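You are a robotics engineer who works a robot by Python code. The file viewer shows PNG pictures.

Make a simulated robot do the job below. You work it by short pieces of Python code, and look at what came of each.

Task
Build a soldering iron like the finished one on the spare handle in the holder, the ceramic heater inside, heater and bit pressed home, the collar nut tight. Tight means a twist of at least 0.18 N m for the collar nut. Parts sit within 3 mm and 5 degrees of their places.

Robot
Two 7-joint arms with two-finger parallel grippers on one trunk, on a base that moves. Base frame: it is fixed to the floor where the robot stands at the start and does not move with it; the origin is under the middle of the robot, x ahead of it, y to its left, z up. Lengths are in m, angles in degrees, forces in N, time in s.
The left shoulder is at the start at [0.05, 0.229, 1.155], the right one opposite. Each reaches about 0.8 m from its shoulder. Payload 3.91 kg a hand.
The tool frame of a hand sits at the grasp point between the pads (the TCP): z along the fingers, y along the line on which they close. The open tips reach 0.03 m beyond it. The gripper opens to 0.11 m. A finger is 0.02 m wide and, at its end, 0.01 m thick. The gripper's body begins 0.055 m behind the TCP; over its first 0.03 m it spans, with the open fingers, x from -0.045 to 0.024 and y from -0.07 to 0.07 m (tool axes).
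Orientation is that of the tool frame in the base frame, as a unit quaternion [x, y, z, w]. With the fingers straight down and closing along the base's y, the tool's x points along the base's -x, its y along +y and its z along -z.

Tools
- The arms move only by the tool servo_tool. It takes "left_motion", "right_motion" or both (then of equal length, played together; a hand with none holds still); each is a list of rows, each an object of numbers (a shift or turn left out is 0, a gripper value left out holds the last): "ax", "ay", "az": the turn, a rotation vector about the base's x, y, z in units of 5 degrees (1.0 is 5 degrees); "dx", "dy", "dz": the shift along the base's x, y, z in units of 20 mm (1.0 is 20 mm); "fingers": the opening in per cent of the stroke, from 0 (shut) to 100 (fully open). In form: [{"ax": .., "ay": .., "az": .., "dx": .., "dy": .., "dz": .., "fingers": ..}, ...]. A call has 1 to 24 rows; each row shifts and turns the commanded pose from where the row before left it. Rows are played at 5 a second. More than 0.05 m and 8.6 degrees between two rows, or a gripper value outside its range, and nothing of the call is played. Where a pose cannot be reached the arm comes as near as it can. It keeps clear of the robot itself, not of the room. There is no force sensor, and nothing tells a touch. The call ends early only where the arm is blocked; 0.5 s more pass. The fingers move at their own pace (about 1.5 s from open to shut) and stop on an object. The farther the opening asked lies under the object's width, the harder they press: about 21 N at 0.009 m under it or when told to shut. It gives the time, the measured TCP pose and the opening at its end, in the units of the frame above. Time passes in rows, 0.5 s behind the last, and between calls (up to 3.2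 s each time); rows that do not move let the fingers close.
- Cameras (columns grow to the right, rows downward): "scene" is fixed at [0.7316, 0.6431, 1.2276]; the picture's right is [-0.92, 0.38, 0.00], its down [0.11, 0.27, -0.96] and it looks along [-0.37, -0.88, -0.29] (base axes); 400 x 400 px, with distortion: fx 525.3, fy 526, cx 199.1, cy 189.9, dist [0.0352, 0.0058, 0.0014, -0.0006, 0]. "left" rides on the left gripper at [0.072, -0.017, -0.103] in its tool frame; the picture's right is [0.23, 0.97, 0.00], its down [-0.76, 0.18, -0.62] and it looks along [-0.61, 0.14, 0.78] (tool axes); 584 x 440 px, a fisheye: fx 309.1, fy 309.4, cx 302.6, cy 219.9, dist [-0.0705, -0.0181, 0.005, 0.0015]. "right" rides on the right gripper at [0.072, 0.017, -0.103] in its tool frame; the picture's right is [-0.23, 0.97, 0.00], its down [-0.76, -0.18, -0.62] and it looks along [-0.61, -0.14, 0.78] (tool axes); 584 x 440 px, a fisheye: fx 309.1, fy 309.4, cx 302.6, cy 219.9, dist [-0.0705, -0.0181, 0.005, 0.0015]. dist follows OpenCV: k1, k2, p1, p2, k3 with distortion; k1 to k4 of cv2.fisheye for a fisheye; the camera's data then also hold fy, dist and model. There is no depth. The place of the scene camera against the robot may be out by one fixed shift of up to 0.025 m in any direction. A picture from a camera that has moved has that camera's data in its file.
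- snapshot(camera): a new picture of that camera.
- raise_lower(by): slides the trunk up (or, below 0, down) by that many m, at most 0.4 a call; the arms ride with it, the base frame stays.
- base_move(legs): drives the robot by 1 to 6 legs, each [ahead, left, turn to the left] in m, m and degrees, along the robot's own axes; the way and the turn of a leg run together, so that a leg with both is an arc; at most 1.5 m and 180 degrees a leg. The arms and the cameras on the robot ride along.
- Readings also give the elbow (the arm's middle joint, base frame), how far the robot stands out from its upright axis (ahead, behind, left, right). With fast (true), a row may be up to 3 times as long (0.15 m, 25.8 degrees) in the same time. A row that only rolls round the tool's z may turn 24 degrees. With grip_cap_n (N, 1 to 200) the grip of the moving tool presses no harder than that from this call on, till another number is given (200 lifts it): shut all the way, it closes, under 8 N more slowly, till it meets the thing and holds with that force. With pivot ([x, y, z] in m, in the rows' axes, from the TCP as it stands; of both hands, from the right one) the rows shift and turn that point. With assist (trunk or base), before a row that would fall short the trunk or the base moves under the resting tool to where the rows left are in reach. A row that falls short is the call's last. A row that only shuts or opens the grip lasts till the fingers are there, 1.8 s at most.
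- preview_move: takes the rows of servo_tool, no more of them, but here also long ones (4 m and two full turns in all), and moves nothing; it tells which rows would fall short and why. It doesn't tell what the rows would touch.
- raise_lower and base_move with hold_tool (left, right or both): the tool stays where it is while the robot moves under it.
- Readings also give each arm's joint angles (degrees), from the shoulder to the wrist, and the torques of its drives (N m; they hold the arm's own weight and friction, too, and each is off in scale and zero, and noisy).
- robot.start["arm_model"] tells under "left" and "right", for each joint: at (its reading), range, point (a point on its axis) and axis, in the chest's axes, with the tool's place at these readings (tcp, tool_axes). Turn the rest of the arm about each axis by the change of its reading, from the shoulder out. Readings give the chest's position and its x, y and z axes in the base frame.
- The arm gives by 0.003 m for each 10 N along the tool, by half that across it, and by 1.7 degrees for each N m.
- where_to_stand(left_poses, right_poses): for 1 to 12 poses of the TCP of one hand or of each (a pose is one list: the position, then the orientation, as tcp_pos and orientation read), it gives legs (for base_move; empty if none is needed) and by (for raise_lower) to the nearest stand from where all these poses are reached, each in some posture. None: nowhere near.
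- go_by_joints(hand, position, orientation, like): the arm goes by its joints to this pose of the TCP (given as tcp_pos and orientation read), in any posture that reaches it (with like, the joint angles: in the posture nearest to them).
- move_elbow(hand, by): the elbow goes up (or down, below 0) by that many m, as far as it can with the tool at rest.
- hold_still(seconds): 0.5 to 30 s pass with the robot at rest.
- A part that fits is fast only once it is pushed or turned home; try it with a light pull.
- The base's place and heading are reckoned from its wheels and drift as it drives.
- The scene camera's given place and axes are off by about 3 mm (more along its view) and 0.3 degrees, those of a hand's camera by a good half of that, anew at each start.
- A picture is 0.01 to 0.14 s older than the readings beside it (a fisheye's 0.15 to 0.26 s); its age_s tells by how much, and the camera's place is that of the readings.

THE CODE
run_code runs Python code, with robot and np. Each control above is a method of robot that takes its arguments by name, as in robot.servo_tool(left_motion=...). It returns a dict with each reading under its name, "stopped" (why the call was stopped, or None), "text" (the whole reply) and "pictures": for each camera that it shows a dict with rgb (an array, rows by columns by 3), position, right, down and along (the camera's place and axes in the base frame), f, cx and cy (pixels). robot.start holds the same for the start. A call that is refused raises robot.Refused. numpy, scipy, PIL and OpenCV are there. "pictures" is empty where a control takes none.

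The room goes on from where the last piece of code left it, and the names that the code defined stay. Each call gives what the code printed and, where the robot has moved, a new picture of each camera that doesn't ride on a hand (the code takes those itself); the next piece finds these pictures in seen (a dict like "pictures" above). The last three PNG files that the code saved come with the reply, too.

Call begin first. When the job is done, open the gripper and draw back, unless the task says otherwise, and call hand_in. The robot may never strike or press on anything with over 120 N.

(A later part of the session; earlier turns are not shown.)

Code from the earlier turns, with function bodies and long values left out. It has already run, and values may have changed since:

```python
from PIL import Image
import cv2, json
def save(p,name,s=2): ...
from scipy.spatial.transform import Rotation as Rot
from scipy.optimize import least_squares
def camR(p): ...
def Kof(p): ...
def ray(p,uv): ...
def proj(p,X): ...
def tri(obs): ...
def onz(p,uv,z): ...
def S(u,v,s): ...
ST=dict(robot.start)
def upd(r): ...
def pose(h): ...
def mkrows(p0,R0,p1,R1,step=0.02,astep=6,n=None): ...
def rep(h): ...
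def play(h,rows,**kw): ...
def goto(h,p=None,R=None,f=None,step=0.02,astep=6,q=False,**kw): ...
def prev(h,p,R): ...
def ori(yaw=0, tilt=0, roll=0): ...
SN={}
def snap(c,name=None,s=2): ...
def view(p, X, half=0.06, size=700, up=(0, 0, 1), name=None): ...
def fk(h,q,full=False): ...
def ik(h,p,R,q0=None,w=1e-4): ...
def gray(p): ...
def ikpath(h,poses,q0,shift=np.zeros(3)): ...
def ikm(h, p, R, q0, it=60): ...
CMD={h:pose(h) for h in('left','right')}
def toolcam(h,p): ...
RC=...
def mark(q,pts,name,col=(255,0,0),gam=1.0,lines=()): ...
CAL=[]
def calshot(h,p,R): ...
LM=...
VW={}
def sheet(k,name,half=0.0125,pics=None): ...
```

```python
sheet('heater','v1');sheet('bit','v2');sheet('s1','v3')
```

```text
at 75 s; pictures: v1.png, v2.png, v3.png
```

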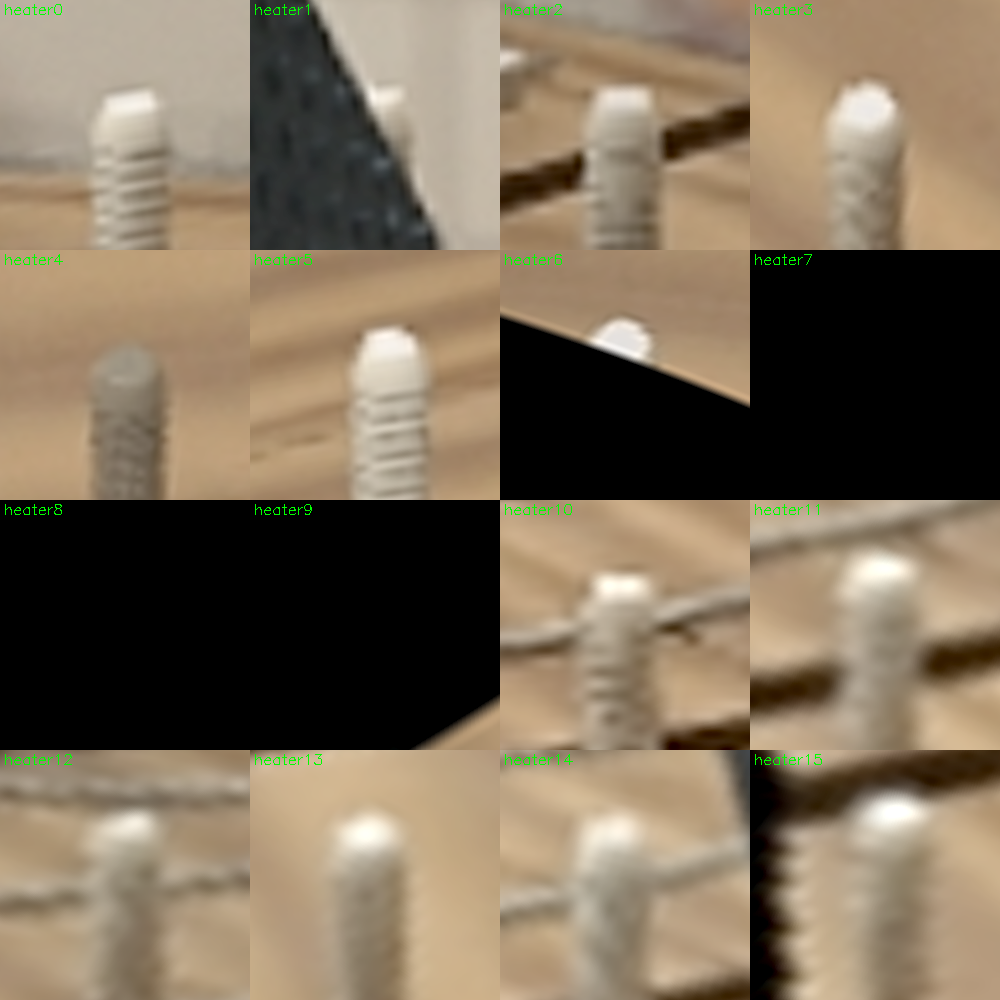

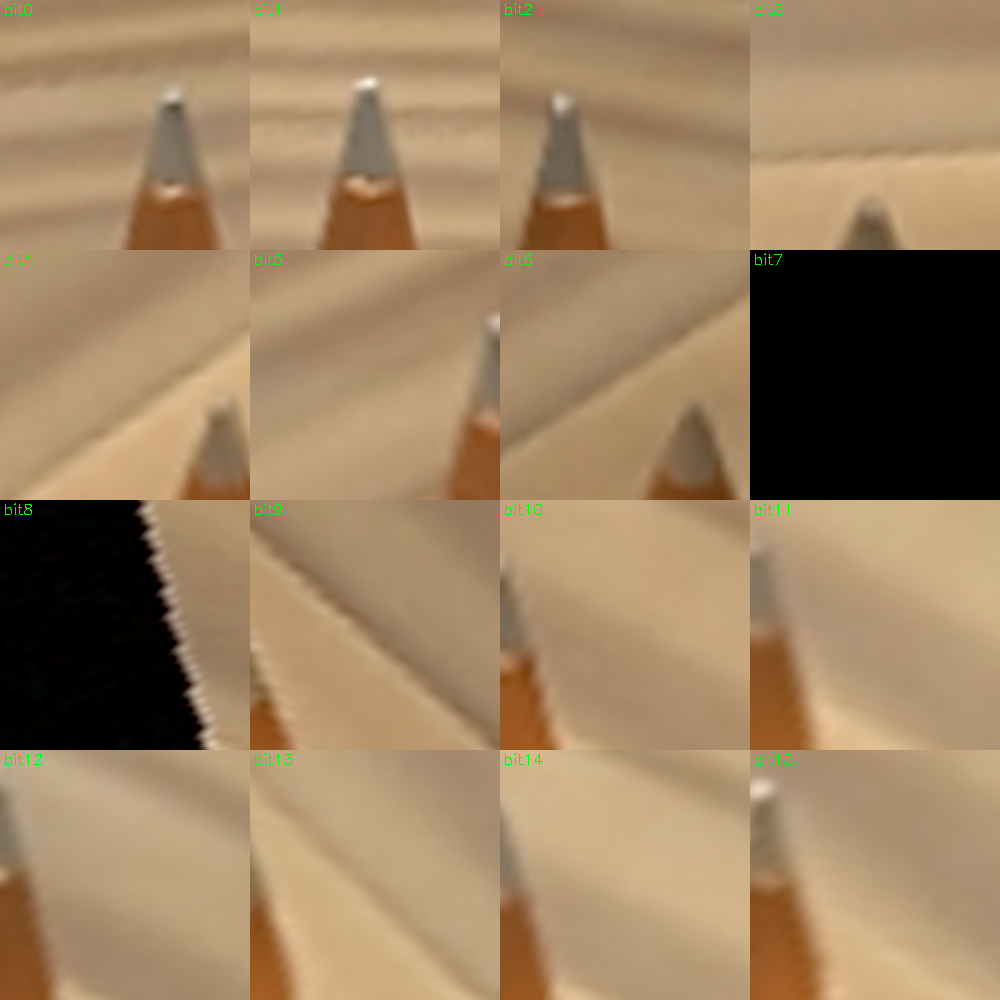

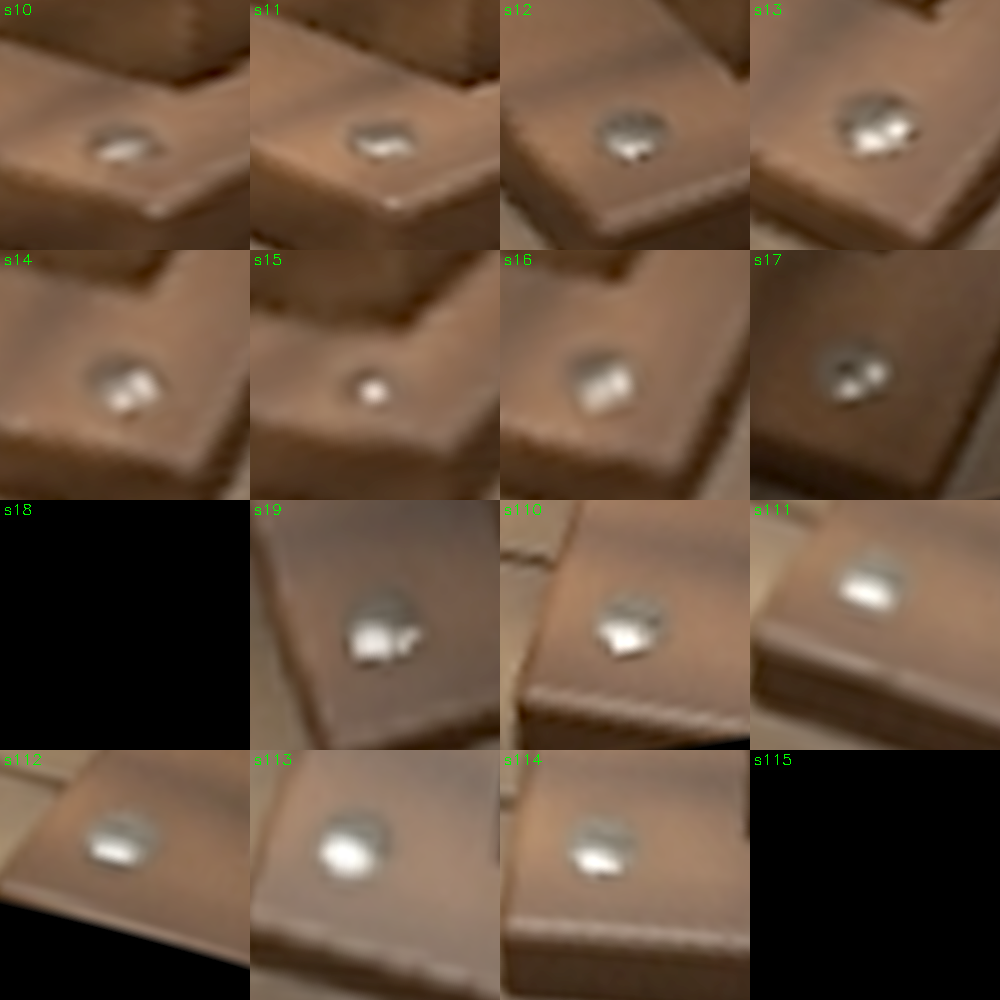

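```python
CL={'sock':{2:(667,153),3:(923,139),4:(175,393),6:(654,388),7:(912,382),8:(162,650),9:(418,660),10:(641,652),11:(856,626),12:(104,881),13:(351,904),14:(604,886),15:(861,869)},
'sleeve':{0:(127,127),2:(597,129),3:(870,153),6:(625,387),7:(853,398),8:(76,627),9:(312,626),10:(573,609),11:(826,584),12:(72,841),13:(313,845),14:(559,848),15:(832,824)},
'nut':{0:(128,114),1:(379,112),2:(630,113),3:(875,117),4:(125,367),5:(379,359),9:(368,609),10:(630,602),11:(887,585),12:(134,839),13:(379,844),14:(626,843),15:(895,827)},
'heater':{0:(131,100),2:(623,99),3:(867,105),4:(128,366),5:(388,341),6:(622,343),10:(622,586),11:(880,569),12:(126,826),13:(368,832),14:(614,830),15:(892,812)},
'bit':{0:(173,92),1:(366,82),2:(562,99),3:(871,206),4:(222,404),5:(494,320),6:(695,406),15:(762,789)},
's1':{0:(122,144),1:(382,141),2:(632,135),3:(877,123),4:(124,384),6:(602,380),7:(853,371),9:(384,627),10:(630,624),11:(872,583),12:(120,839),13:(354,848),14:(602,846)}}
OBS=[]
for k,d in CL.items():
    for i,(u,v) in d.items():
        OBS.append((k,i,proj(CAL[i],CAL[i]['position']+ray(VW[k,i],(u%250,v%250)))))
ENOM={'left':np.array([0.072,-0.017,-0.103]),'right':np.array([0.072,0.017,-0.103])}
for h in ENOM:
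    ps_=[p for p in CAL if p['hand']==h]
    print(h,np.mean([p['tcp'][1].inv().apply(p['position']-p['tcp'][0]) for p in ps_],0))
    RC[h]=Rot.concatenate([p['tcp'][1].inv()*Rot.from_matrix(camR(p)) for p in ps_]).mean().as_matrix()
keys=list(CL);n=len(CAL)
def mkcam(p,h,tp,tR,E):
    R=(tR*Rot.from_rotvec(E[3:],degrees=True)).as_matrix()@RC[h]
    return dict(p,position=tp+tR.apply(ENOM[h]+E[:3]*1e-3),right=R[:,0],down=R[:,1],along=R[:,2])
def camtool(p,h):
    R=Rot.from_matrix(camR(p)@RC[h].T); return p['position']-R.apply(ENOM[h]),R
def unpack(x): return {'left':x[:6],'right':x[6:12]},x[12:12+6*n].reshape(n,6),{k:np.array(LM[k])+x[12+6*n+3*j:15+6*n+3*j]*1e-3 for j,k in enumerate(keys)}
def res(x):
    E,D,L=unpack(x);o=[];cams=[]
    for h in E: o+=list(E[h][:3]/1.8)+list(E[h][3:]/0.2)
    for i,p in enumerate(CAL):
        h=p['hand'];tp=p['cmd'][0]+D[i,:3]*1e-3;tR=Rot.from_rotvec(D[i,3:],degrees=True)*p['cmd'][1]
        o+=list(D[i,:3]/0.6)+list(D[i,3:]/0.2)
        for a,b in (p['tcp'],camtool(p,h)):
            o+=list((tp-a)*1e3/0.8)+list((tR*b.inv()).as_rotvec(degrees=True)/0.12)
        cams.append(mkcam(p,h,tp,tR,E[h]))
    for k,i,uv in OBS: o+=list((proj(cams[i],L[k])-uv)/0.25)
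    return np.array(o)
s=least_squares(res,np.zeros(12+6*n+3*len(keys)))
E,D,L=unpack(s.x);cov=np.linalg.inv(s.jac.T@s.jac);sd=np.sqrt(np.diag(cov))
print(E,sd[:12]);print(L,sd[-18:]);print(np.round(D,2))
rr=s.fun[-2*len(OBS):]*0.25;print('px rms',rr.std(),np.abs(rr).max())
pr_=s.fun[12:12+18*n].reshape(n,18);print(pr_.std(0))
```

```text
left [ 0.0727 -0.0173 -0.1032]
right [ 0.0717  0.0172 -0.1031]
{'left': array([ 0.0465,  0.2517,  0.4546,  0.0632, -0.1798, -0.1078]), 'right': array([ 3.1449, -1.3024, -2.971 ,  0.1232, -0.0457,  0.0705])} [0.5422 0.4031 0.5851 0.0681 0.0753 0.0635 0.6599 0.5253 0.6536 0.0842 0.1057 0.0732]
{'sock': array([ 0.5653, -0.1714,  0.9502]), 'sleeve': array([ 0.5873, -0.0115,  0.9462]), 'nut': array([0.6049, 0.0848, 0.8644]), 'heater': array([0.6284, 0.143 , 0.9212]), 'bit': array([0.6014, 0.0416, 0.8862]), 's1': array([ 0.5482, -0.1252,  0.8325])} [0.3889 0.3872 0.6726 0.3258 0.3549 0.6615 0.3632 0.4008 0.6799 0.3726 0.4279 0.6887 0.3559 0.3815 0.6784 0.3923 0.3719 0.7016]
[[-0.02 -0.33 -0.04  0.02 -0.05  0.04]
 [-0.19 -0.47 -0.34  0.03 -0.07  0.08]
 [-0.72 -0.56 -0.58  0.08 -0.12  0.08]
 [-1.05  0.37  0.11  0.04 -0.   -0.23]
 [ 0.05  0.13 -0.27  0.1  -0.   -0.04]
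 [-0.24 -0.07  0.25  0.27 -0.08  0.15]
 [ 0.4  -0.11  0.24 -0.07 -0.18  0.07]
 [ 0.5   0.31  0.03  0.04 -0.14  0.23]
 [ 0.19 -0.28 -0.32 -0.2  -0.01 -0.13]
 [-0.02 -0.37 -0.12  0.14 -0.23 -0.11]
 [ 0.39 -0.82  0.1  -0.29  0.01  0.1 ]
 [ 0.21  0.44  0.02 -0.07  0.25 -0.04]
 [-0.59  0.06 -0.19  0.01  0.06  0.05]
 [-0.52  0.23  0.2  -0.02 -0.1  -0.25]
 [-0.06 -0.18  0.51  0.24  0.2  -0.03]
 [ 0.29  0.55 -0.05 -0.12  0.11  0.13]]
px rms 0.10500787706156456 0.33003428152596825
[0.7154 0.6328 0.4422 0.7035 0.6361 0.6539 0.7777 0.7297 0.8272 0.3495 0.4147 0.3615 0.9706 0.4478 0.795  0.2753 0.3562 0.3182]
at 75 s; pictures: none, as the robot has not moved
```

```python
CC=[mkcam(p,p['hand'],p['cmd'][0]+D[i,:3]*1e-3,Rot.from_rotvec(D[i,3:],degrees=True)*p['cmd'][1],E[p['hand']]) for i,p in enumerate(CAL)]
def ortho(p,X,z0,z1,hw=0.02,ppm=8,gam=0.75,grid=True):
    X=np.array(X,float);a=X-p['position'];a[2]=0;a/=np.linalg.norm(a);r=np.cross(a,[0,0,1])
    W=int(2*hw*1e3*ppm);Hh=int((z1-z0)*1e3*ppm)
    u,v=np.meshgrid((np.arange(W)-W/2)/ppm/1e3,z1-np.arange(Hh)/ppm/1e3)
    Pts=np.array([X[0],X[1],0])+u[...,None]*r+v[...,None]*np.array([0,0,1.])
    uv=proj(p,Pts.reshape(-1,3)).reshape(Hh,W,2).astype(np.float32)
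    im=cv2.remap(p['rgb'].astype(np.uint8),uv[...,0],uv[...,1],cv2.INTER_CUBIC)
    im=(255*(im/255.)**gam).astype(np.uint8)
    if grid:
        for z in range(int(np.ceil(z0*200))*5,int(z1*1000)+1,5):
            y=int(round((z1*1e3-z)*ppm));cv2.line(im,(0,y),(12,y),(0,255,0),1);cv2.line(im,(W-12,y),(W,y),(0,255,0),1)
            cv2.circle(im,(W//2,y),1,(255,0,0),-1)
            if z%10==0: cv2.putText(im,str(z),(14,y+4),0,0.4,(0,255,0),1)
        for x in range(-int(hw*200)*5,int(hw*1e3)+1,5):
            xx=int(W/2+x*ppm);cv2.line(im,(xx,0),(xx,10),(0,255,0),1);cv2.line(im,(xx,Hh-10),(xx,Hh),(0,255,0),1)
    return im,r
def hs(ims,name):
    Hh=max(i.shape[0] for i in ims)
    Image.fromarray(np.hstack([np.pad(i,((0,Hh-i.shape[0]),(0,4),(0,0))) for i in ims])).save(name+'.png')
hs([ortho(CC[0],L['heater'],0.83,0.955)[0],ortho(CC[1],L['nut'],0.83,0.955)[0],ortho(CC[1],L['bit'],0.83,0.955)[0],ortho(CC[2],L['sleeve'],0.83,0.955)[0]],'v1')
FIN=L['sock']+0.12*np.array([-np.sin(np.radians(14.5)),-np.cos(np.radians(14.5)),0])
hs([ortho(CC[12],L['sock'],0.92,1.10,ppm=6)[0]]+[ortho(CC[i],FIN,0.92,1.10,ppm=6)[0] for i in(12,13,15,10,7)],'v2')
print(FIN)
```

```text
[ 0.5352 -0.2876  0.9502]
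at 75 s; pictures: v1.png, v2.png
```

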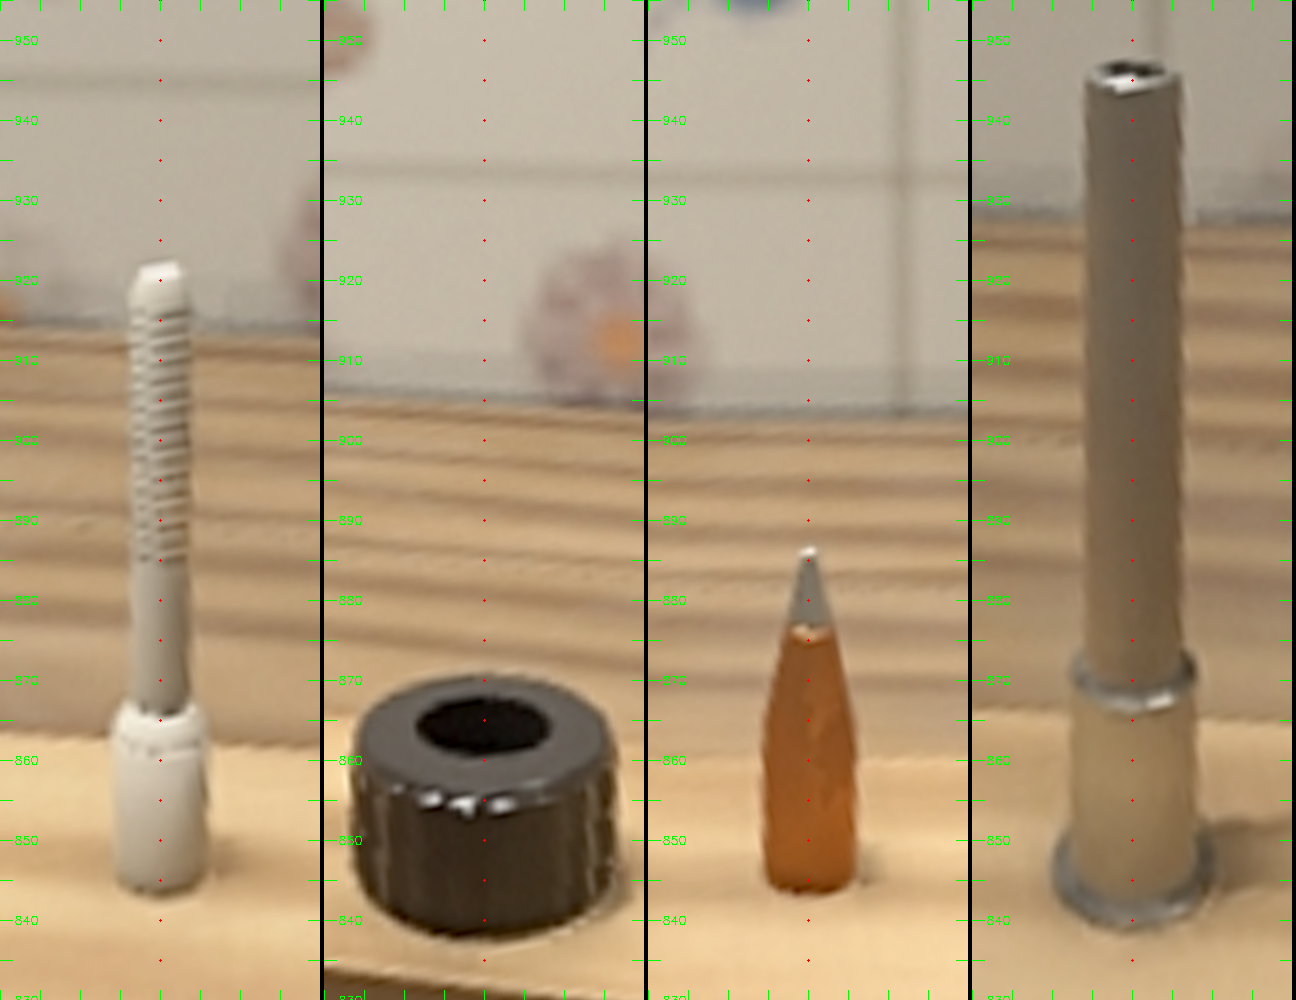

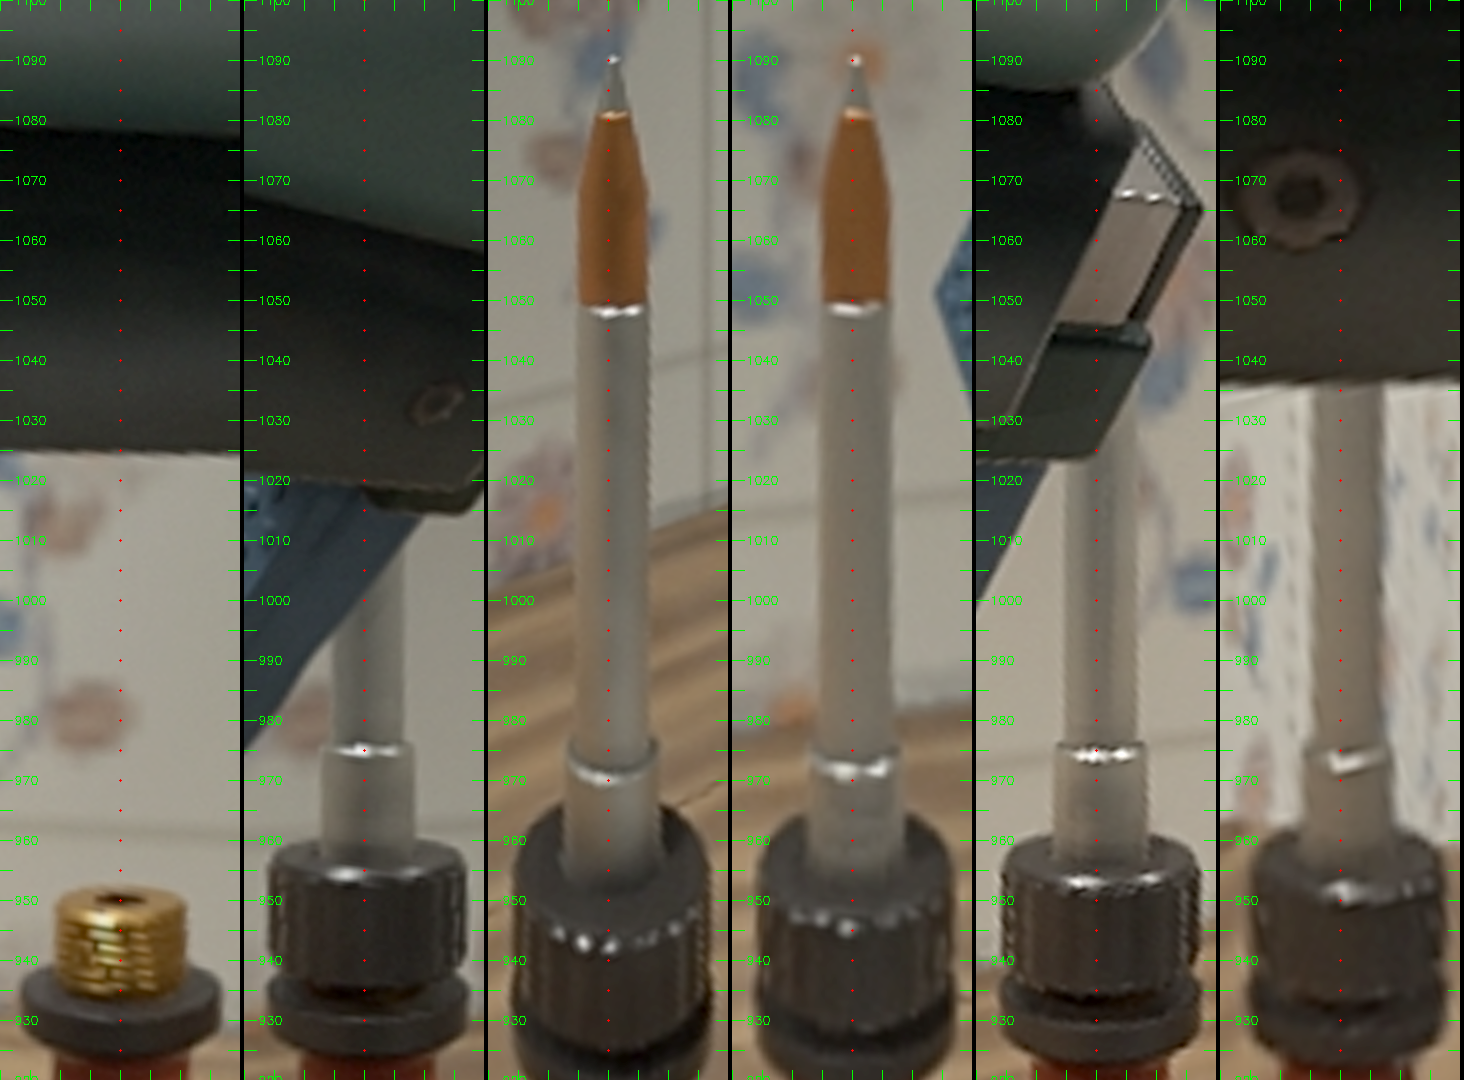

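```python
def cam(h,name=None,wait=0.5):
    if wait: upd(robot.hold_still(seconds=wait))
    p=snap(h);p['cmd']=CMD[h];p['hand']=h
    a,b=camtool(p,h)
    tp=0.55*CMD[h][0]+0.225*(a+p['tcp'][0]);tR=Rot.concatenate([CMD[h][1],b,p['tcp'][1]]).mean([1,2,2])
    c=mkcam(p,h,tp,tR,E[h]);c['tool']=(tp,tR);c['raw']=p
    if name: SN[name]=c
    return c
def tcp_for(X,R,z=0.012,x=0.0): return np.array(X)-R.apply([x,0,z])
goto('right',[0.38,-0.22,1.06],ori(0,45),q=True)
Rh=ori(-15,45);G=np.array([L['heater'][0],L['heater'][1],0.889]);T=tcp_for(G,Rh)
goto('left',T-Rh.apply([0,0,0.05]),Rh,f=30)
c=cam('left','h0')
goto('left',T,Rh,step=0.008)
c2=cam('left','h1')
hs([ortho(CC[5],L['heater'],0.83,0.94)[0],ortho(c,L['heater'],0.83,0.94,0.025)[0],ortho(c2,L['heater'],0.83,0.94,0.025)[0]],'v1')
```

```text
left t 77.9 pos [0.5864 0.1531 0.9335] err mm [ 0.4 -1.3  0.7] rot err [ 0.12  0.03 -0.  ] w 0.0328 stop None
   q [64.5, 55.7, -58.0, 102.3, 57.5, -62.7, 29.0] tq [12.02, 3.29, 6.64, 2.14, -0.32, 0.52, 0.2]
left t 80.1 pos [0.6223 0.1448 0.8979] err mm [ 2.1 -0.4  0.4] rot err [ 0.14  0.13 -0.01] w 0.0328 stop None
   q [63.0, 49.5, -59.7, 93.1, 54.5, -58.4, 26.3] tq [11.92, 2.53, 6.14, 2.87, -0.4, 0.58, 0.16]
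at 81 s; pictures: scene, v1.png
```

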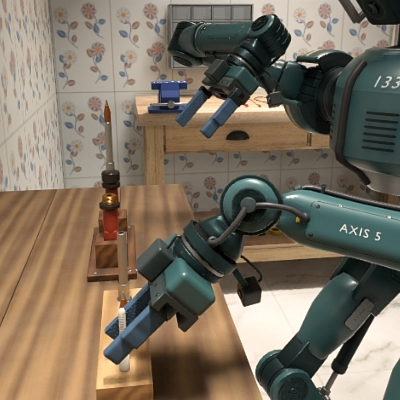

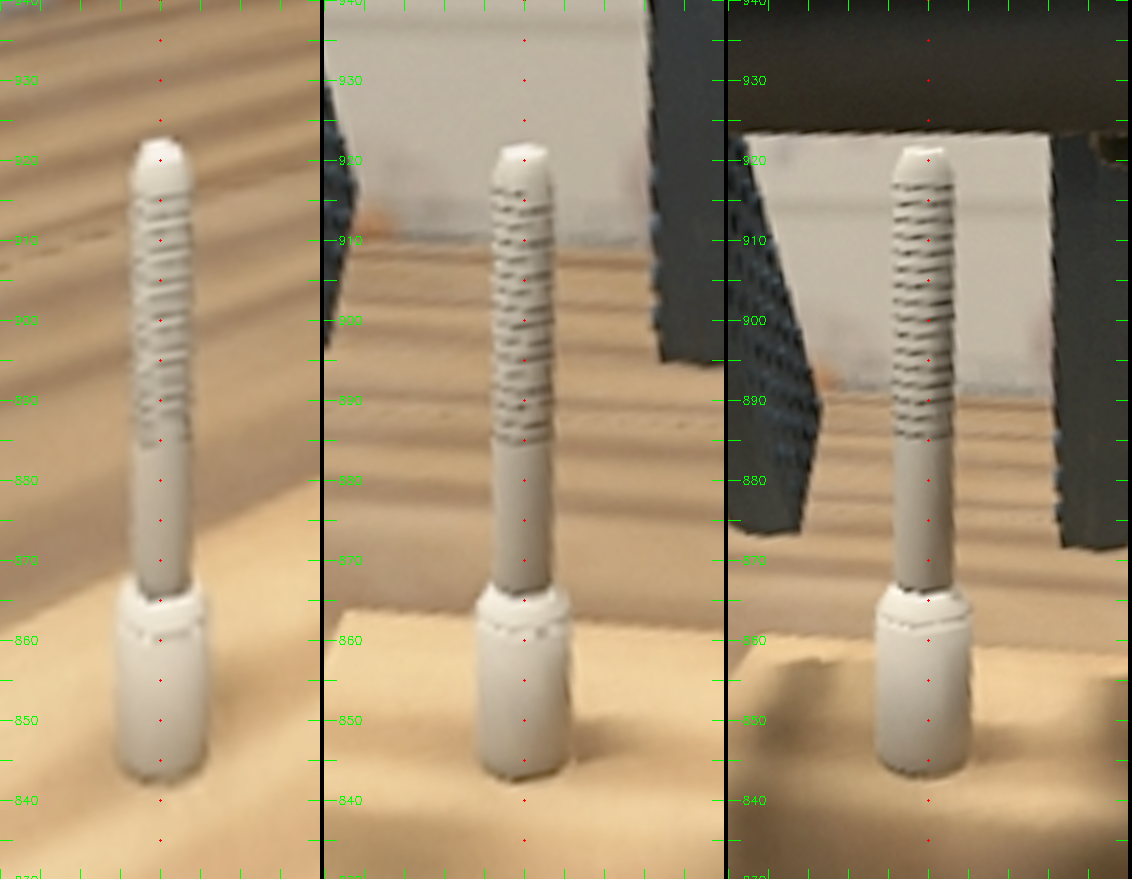

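```python
play('left',[dict(fingers=f) for f in (20,14,10,7,4,0,0)]);rep('left')
c=cam('left','h2')
goto('left',CMD['left'][0]+[0,0,0.008],step=0.002)
c2=cam('left','h3')
hs([ortho(c,L['heater'],0.83,0.94,0.025)[0],ortho(c2,L['heater'],0.83,0.94,0.025)[0]],'v1')
```

```text
left t 87.6 pos [0.6221 0.1449 0.8978] err mm [ 1.9 -0.3  0.3] rot err [ 0.14  0.13 -0.01] w 0.0069 stop None
   q [63.0, 49.6, -59.7, 93.2, 54.5, -58.4, 26.4] tq [12.41, 2.49, 6.3, 2.21, -0.29, 0.5, 0.12]
left t 89.2 pos [0.6207 0.1445 0.9045] err mm [ 0.5 -0.7 -1. ] rot err [0.2  0.17 0.15] w 0.0069 stop None
   q [63.7, 49.6, -59.3, 93.4, 55.1, -59.4, 26.2] tq [12.98, 2.66, 6.39, 2.53, -0.29, 0.45, 0.12]
at 90 s; pictures: scene, v1.png
```

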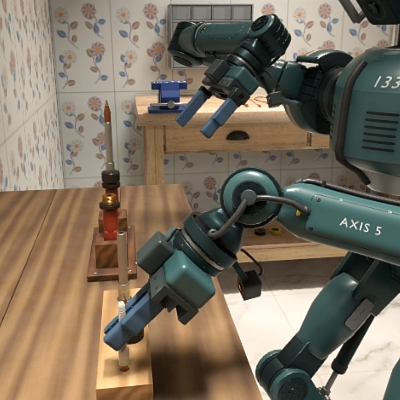

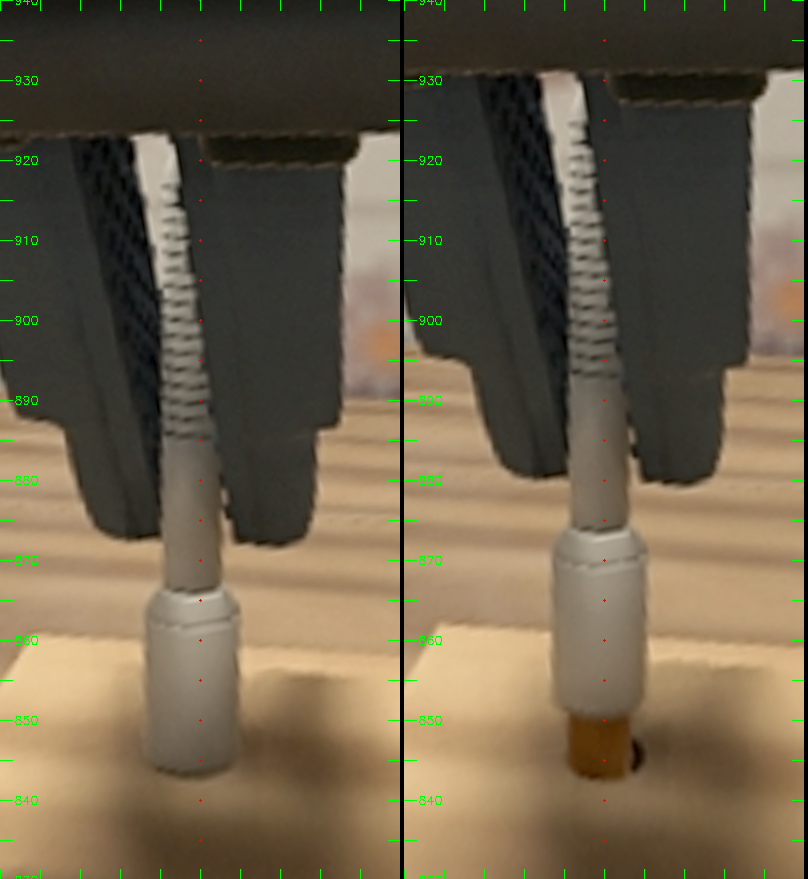

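```python
goto('left',CMD['left'][0]+[0,0,0.03],step=0.004)
c=cam('left','h4')
hs([ortho(c,L['heater'],0.83,0.97,0.025)[0]],'v1')
```

```text
left t 91.8 pos [0.6207 0.1456 0.9355] err mm [0.5 0.4 0. ] rot err [ 0.14  0.13 -0.01] w 0.0069 stop None
   q [66.7, 49.6, -58.0, 93.9, 57.2, -63.1, 25.5] tq [12.89, 1.69, 6.1, 1.73, -0.28, 0.51, 0.08]
at 92 s; pictures: scene, v1.png
```

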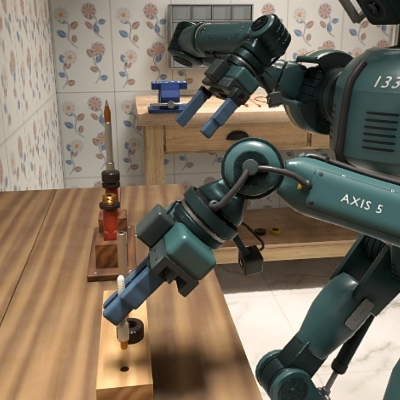

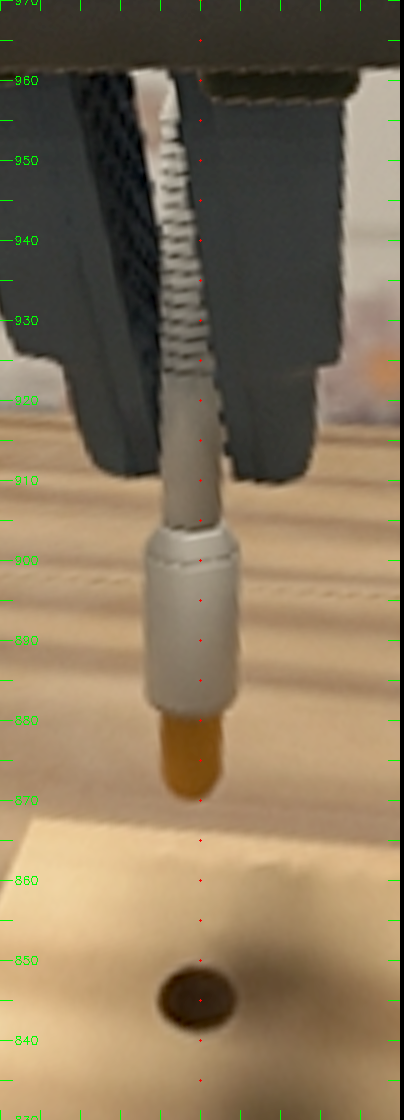

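```python
SK=L['sock'].copy()
def observer(z,dist=0.225,los=15,off=14,tilt=50,X=None,f=0):
    X=SK if X is None else X
    R=ori(los-off,tilt);C=np.array([X[0]-dist*np.cos(np.radians(los)),X[1]-dist*np.sin(np.radians(los)),z])
    return goto('right',C-R.apply(ENOM['right']),R,f=f)
observer(1.0)
goto('left',CMD['left'][0]*[1,1,0]+[0,0,1.07],q=True)
Rp=ori(-75,45)
def place(h_axis,R,ztcp,z=0.012):
    T=tcp_for([h_axis[0],h_axis[1],0],R,z);T[2]=ztcp;return T
goto('left',place(SK,Rp,1.07),Rp,q=True)
goto('left',place(SK,Rp,1.025),Rp,step=0.008)
cl=cam('left');cr=cam('right',wait=0)
hs([ortho(cl,SK,0.925,1.04)[0],ortho(cr,SK,0.925,1.04)[0]],'v1');save(cr,'v2',1.5)
```

```text
right t 94.1 pos [ 0.4737 -0.2442  0.9897] err mm [0.3 0.3 0.8] rot err [ 0.03 -0.16  0.02] w 0.0001 stop None
   q [100.3, 45.1, -94.1, 129.9, -132.3, 83.6, -92.5] tq [10.14, -0.81, 5.52, -0.58, -0.74, -0.05, 0.05]
left t 101.5 pos [ 0.5639 -0.1655  1.0249] err mm [ 0.8 -2.3 -0.1] rot err [ 0.03 -0.02  0.23] w 0.0069 stop None
   q [80.1, 13.0, -56.7, 74.1, 86.0, -74.1, -19.8] tq [14.91, -0.09, 5.38, 2.68, 0.16, 0.6, 0.12]
Traceback (most recent call last):
  File "code25", line 15, in <module>
    hs([ortho(cl,SK,0.925,1.04)[0],ortho(cr,SK,0.925,1.04)[0]],'v1');save(cr,'v2',1.5)
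                                                                     ~~~~^^^^^^^^^^^^^
  File "code1", line 7, in save
    im=im.resize((int(im.width*s),int(im.height*s)),Image.LANCZOS); im.save(name)
                                                                    ~~~~~~~^^^^^^
ValueError: unknown file extension:
at 102 s; pictures: scene, v1.png
```

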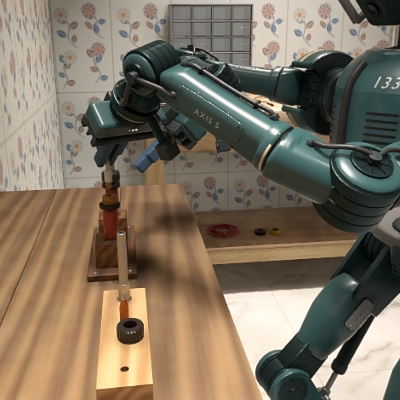

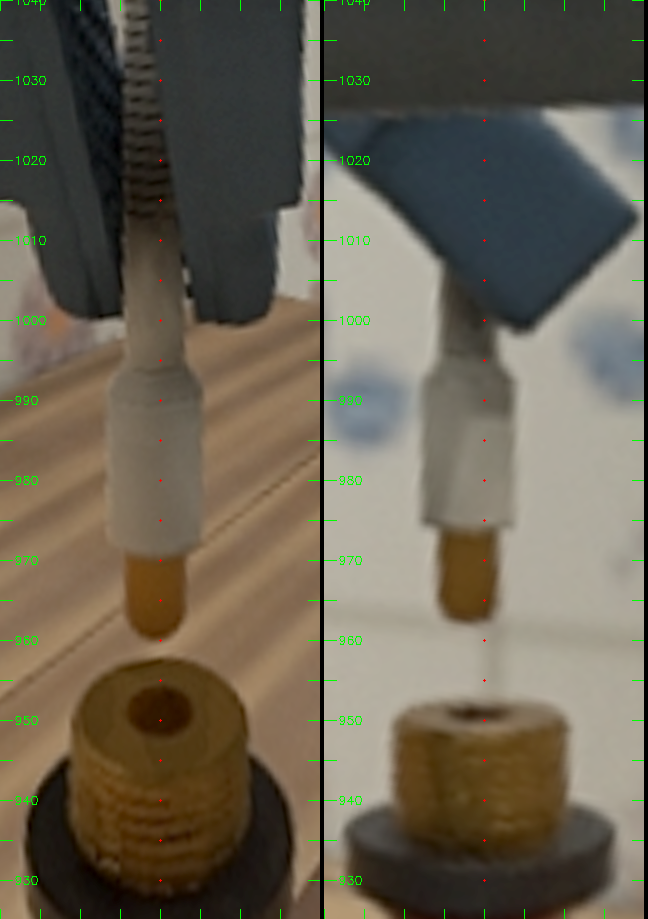

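```python
from scipy.ndimage import gaussian_filter1d
def edges(c,X,z0,z1,dia,tol=0.9,cen=0,rng=3.5):
    im,r=ortho(c,X,z0,z1,hw=0.025,ppm=20,gam=1,grid=False)
    pr=im.astype(float).mean(0);g=np.linalg.norm(gaussian_filter1d(pr,3,axis=0,order=1),axis=1)
    x=(np.arange(len(g))-len(g)/2)/20
    best=(-1,)
    for i in np.where(np.abs(x-(cen-dia/2))<rng)[0]:
        js=np.where(np.abs(x-x[i]-dia)<tol)[0];j=js[np.argmax(g[js])];sc=np.sqrt(g[i]*g[j])
        if sc>best[0]: best=(sc,i,j)
    _,i,j=best
    return round((x[i]+x[j])/2,2),round(x[j]-x[i],2),r
def solve2(cl,cr,ol,orr,X):
    A=np.array([ortho(c,X,0.9,0.901,grid=False)[1][:2] for c in(cl,cr)])
    return np.r_[np.linalg.solve(A,[ol,orr]),0]*1e-3
for c in(cl,cr): print('stub',edges(c,SK,0.940,0.947,22)[:2],'plug',edges(c,SK,0.965,0.970,7.5)[:2],'collar',edges(c,SK,0.976,0.981,12)[:2],edges(c,SK,0.985,0.990,12)[:2],'rod',edges(c,SK,0.995,0.999,7.6)[:2])
d=-solve2(cl,cr,-0.55,-1.6,SK);print(d)
goto('left',CMD['left'][0]+d+[0,0,-0.009],step=0.003)
cl=cam('left');cr=cam('right',wait=0)
for c in(cl,cr): print('stub',edges(c,SK,0.940,0.947,22)[:2],'plug',edges(c,SK,0.957,0.961,7.5)[:2],'collar',edges(c,SK,0.967,0.972,12)[:2],edges(c,SK,0.976,0.981,12)[:2])
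hs([ortho(cl,SK,0.925,1.01,ppm=12)[0],ortho(cr,SK,0.925,1.01,ppm=12)[0]],'v1');save(cr,'v2.png',1.5)
```

```text
stub (np.float64(-0.15), np.float64(22.6)) plug (np.float64(-0.62), np.float64(7.65)) collar (np.float64(-0.83), np.float64(12.25)) (np.float64(-0.78), np.float64(12.25)) rod (np.float64(-0.5), np.float64(7.0))
stub (np.float64(-0.5), np.float64(22.0)) plug (np.float64(-2.02), np.float64(7.55)) collar (np.float64(-2.05), np.float64(11.8)) (np.float64(-1.98), np.float64(11.65)) rod (np.float64(-2.05), np.float64(7.6))
[ 0.0001 -0.0016 -0.    ]
left t 103.1 pos [ 0.5631 -0.1659  1.0159] err mm [-0.1 -1.  -0.1] rot err [ 0.03 -0.02  0.23] w 0.0069 stop None
   q [79.2, 13.1, -57.0, 74.6, 85.5, -73.4, -19.8] tq [14.96, -0.32, 5.64, 2.75, 0.2, 0.59, 0.06]
stub (np.float64(-0.45), np.float64(22.3)) plug (np.float64(0.08), np.float64(7.75)) collar (np.float64(0.45), np.float64(11.3)) (np.float64(0.38), np.float64(11.35))
stub (np.float64(-0.45), np.float64(22.0)) plug (np.float64(-0.7), np.float64(7.5)) collar (np.float64(-0.68), np.float64(11.95)) (np.float64(-0.65), np.float64(11.9))
at 104 s; pictures: scene, v1.png, v2.png
```

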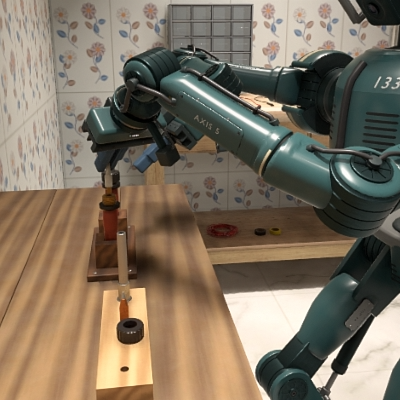

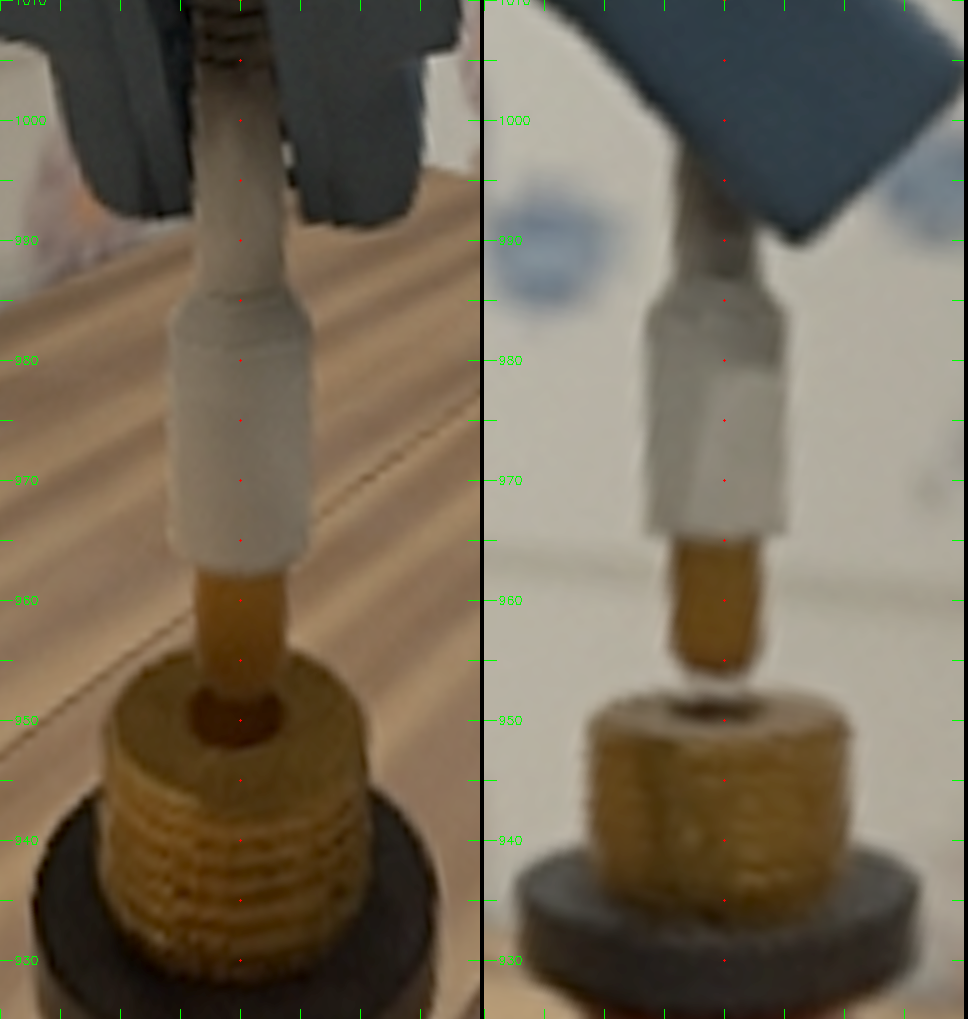

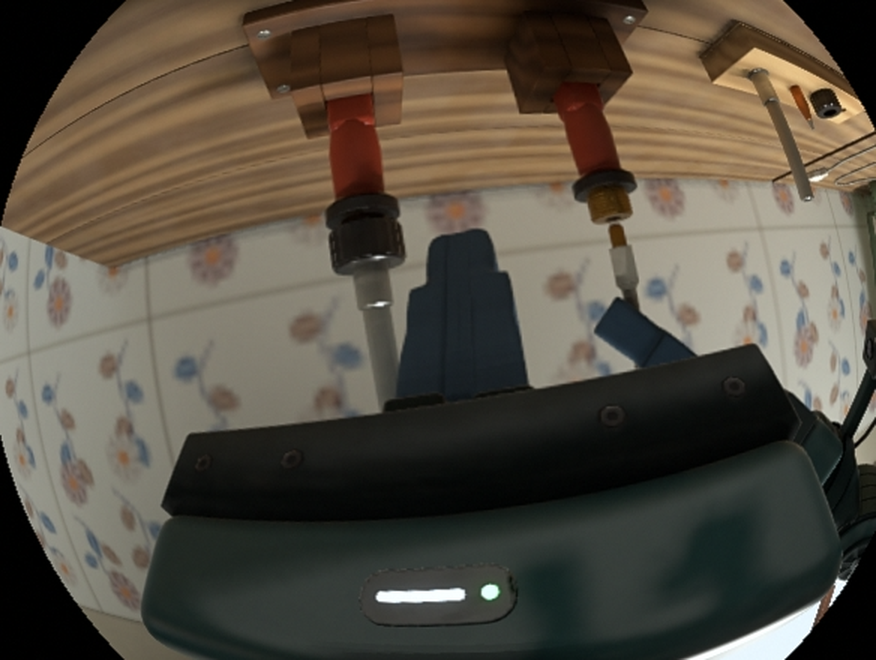

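```python
d=-solve2(cl,cr,0.45,-0.2,SK)
goto('left',CMD['left'][0]+d,q=True)
ims=[]
def jforce(h,tq,tq0):
    pp,RR,pts,axs=fk(h,ST[h+'_joint angles'],True)
    J=np.cross(axs,pp-pts);w=1/np.array([.35,.4,.25,.35,.08,.08,.05])
    return np.linalg.lstsq(J*w[:,None],(np.array(tq)-tq0)*w,rcond=None)[0]
def tqavg(h,n=4):
    return np.mean([upd(robot.hold_still(seconds=0.5))[h+'_joint torques'] for i in range(n)],0)
tq0=tqavg('left');print(tq0)
for dz in(-0.005,-0.003,-0.003):
    goto('left',CMD['left'][0]+[0,0,dz],step=0.001)
    tq=tqavg('left');print('cmd z',CMD['left'][0][2],'F',jforce('left',tq,tq0))
    cr=cam('right',wait=0);ims.append(ortho(cr,SK,0.935,1.025,ppm=10)[0])
hs(ims,'v1')
```

```text
[15.1   -0.61   5.515  2.46   0.215  0.57   0.11 ]
left t 107.5 pos [ 0.5655 -0.1656  1.0103] err mm [ 1.8 -0.7 -0.7] rot err [ 0.03 -0.02  0.23] w 0.0069 stop None
   q [78.6, 13.0, -57.2, 74.5, 85.2, -72.9, -20.2] tq [14.89, -0.21, 5.41, 2.96, 0.15, 0.6, 0.1]
cmd z 1.0110000000000001 F [-0.0289 -0.0304 -0.0007]
left t 110.2 pos [ 0.5644 -0.1658  1.0091] err mm [ 0.7 -0.9  1.1] rot err [ 0.03 -0.02  0.23] w 0.0069 stop None
   q [78.4, 13.1, -57.2, 74.6, 85.0, -72.8, -20.2] tq [15.09, -0.25, 5.26, 2.65, 0.12, 0.66, 0.09]
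cmd z 1.0080000000000002 F [ 0.0748 -0.0548  0.0644]
left t 113.0 pos [ 0.5631 -0.166   1.0045] err mm [-0.6 -1.1 -0.5] rot err [ 0.03 -0.02  0.23] w 0.0069 stop None
   q [78.0, 13.2, -57.3, 74.7, 84.9, -72.5, -20.3] tq [14.98, -0.41, 5.28, 3.12, 0.17, 0.67, 0.08]
cmd z 1.0050000000000003 F [ 0.0085 -0.1246 -0.0597]
at 115 s; pictures: scene, v1.png
```

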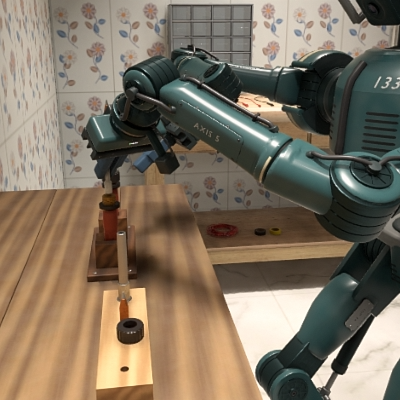

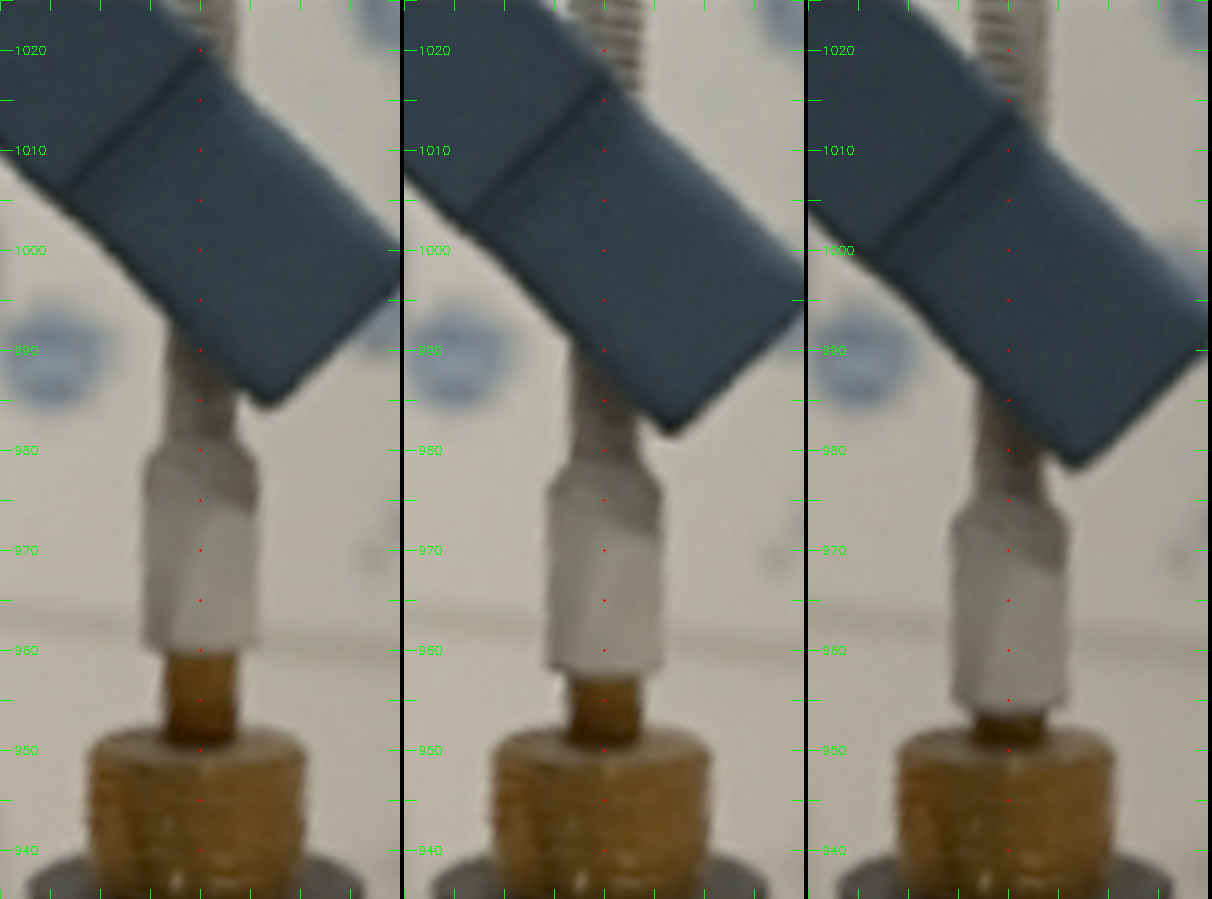

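```python
ims=[]
for dz in(-0.002,-0.002,-0.002):
    goto('left',CMD['left'][0]+[0,0,dz],step=0.001)
    tq=tqavg('left');print('cmd z',CMD['left'][0][2],'F',jforce('left',tq,tq0),tq-tq0)
    cr=cam('right',wait=0);ims.append(ortho(cr,SK,0.935,1.025,ppm=10)[0])
hs(ims,'v1')
```

```text
left t 115.7 pos [ 0.5649 -0.1653  1.0038] err mm [ 1.2 -0.4  0.8] rot err [0.05 0.1  0.08] w 0.0069 stop None
   q [77.8, 13.2, -57.4, 74.8, 84.7, -72.4, -20.4] tq [14.74, -0.25, 5.38, 2.79, 0.19, 0.64, 0.11]
cmd z 1.0030000000000003 F [-0.0735 -0.0387 -0.0056] [ 0.255  -0.0075 -0.19    0.19   -0.0025 -0.005  -0.0025]
left t 118.4 pos [ 0.5626 -0.1653  1.0013] err mm [-1.1 -0.4  0.3] rot err [ 0.03 -0.02  0.23] w 0.0069 stop None
   q [77.5, 13.3, -57.5, 74.9, 84.6, -72.2, -20.4] tq [14.64, -0.21, 5.11, 2.84, 0.19, 0.43, 0.14]
cmd z 1.0010000000000003 F [-0.0062 -0.1335 -1.3776] [-0.71   -0.03   -0.535   0.0725 -0.0775 -0.165   0.    ]
left t 121.0 pos [ 0.5631 -0.1652  1.0016] err mm [-0.6 -0.3  2.6] rot err [0.02 0.07 0.02] w 0.0069 stop None
   q [77.4, 13.4, -57.4, 75.1, 84.7, -72.1, -20.5] tq [12.63, -0.15, 4.04, 2.27, -0.06, 0.18, 0.18]
cmd z 0.9990000000000003 F [-0.1197  0.0794 -4.1294] [-2.0525  0.2475 -1.665  -0.4275 -0.1875 -0.5425  0.0125]
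at 123 s; pictures: scene, v1.png
```

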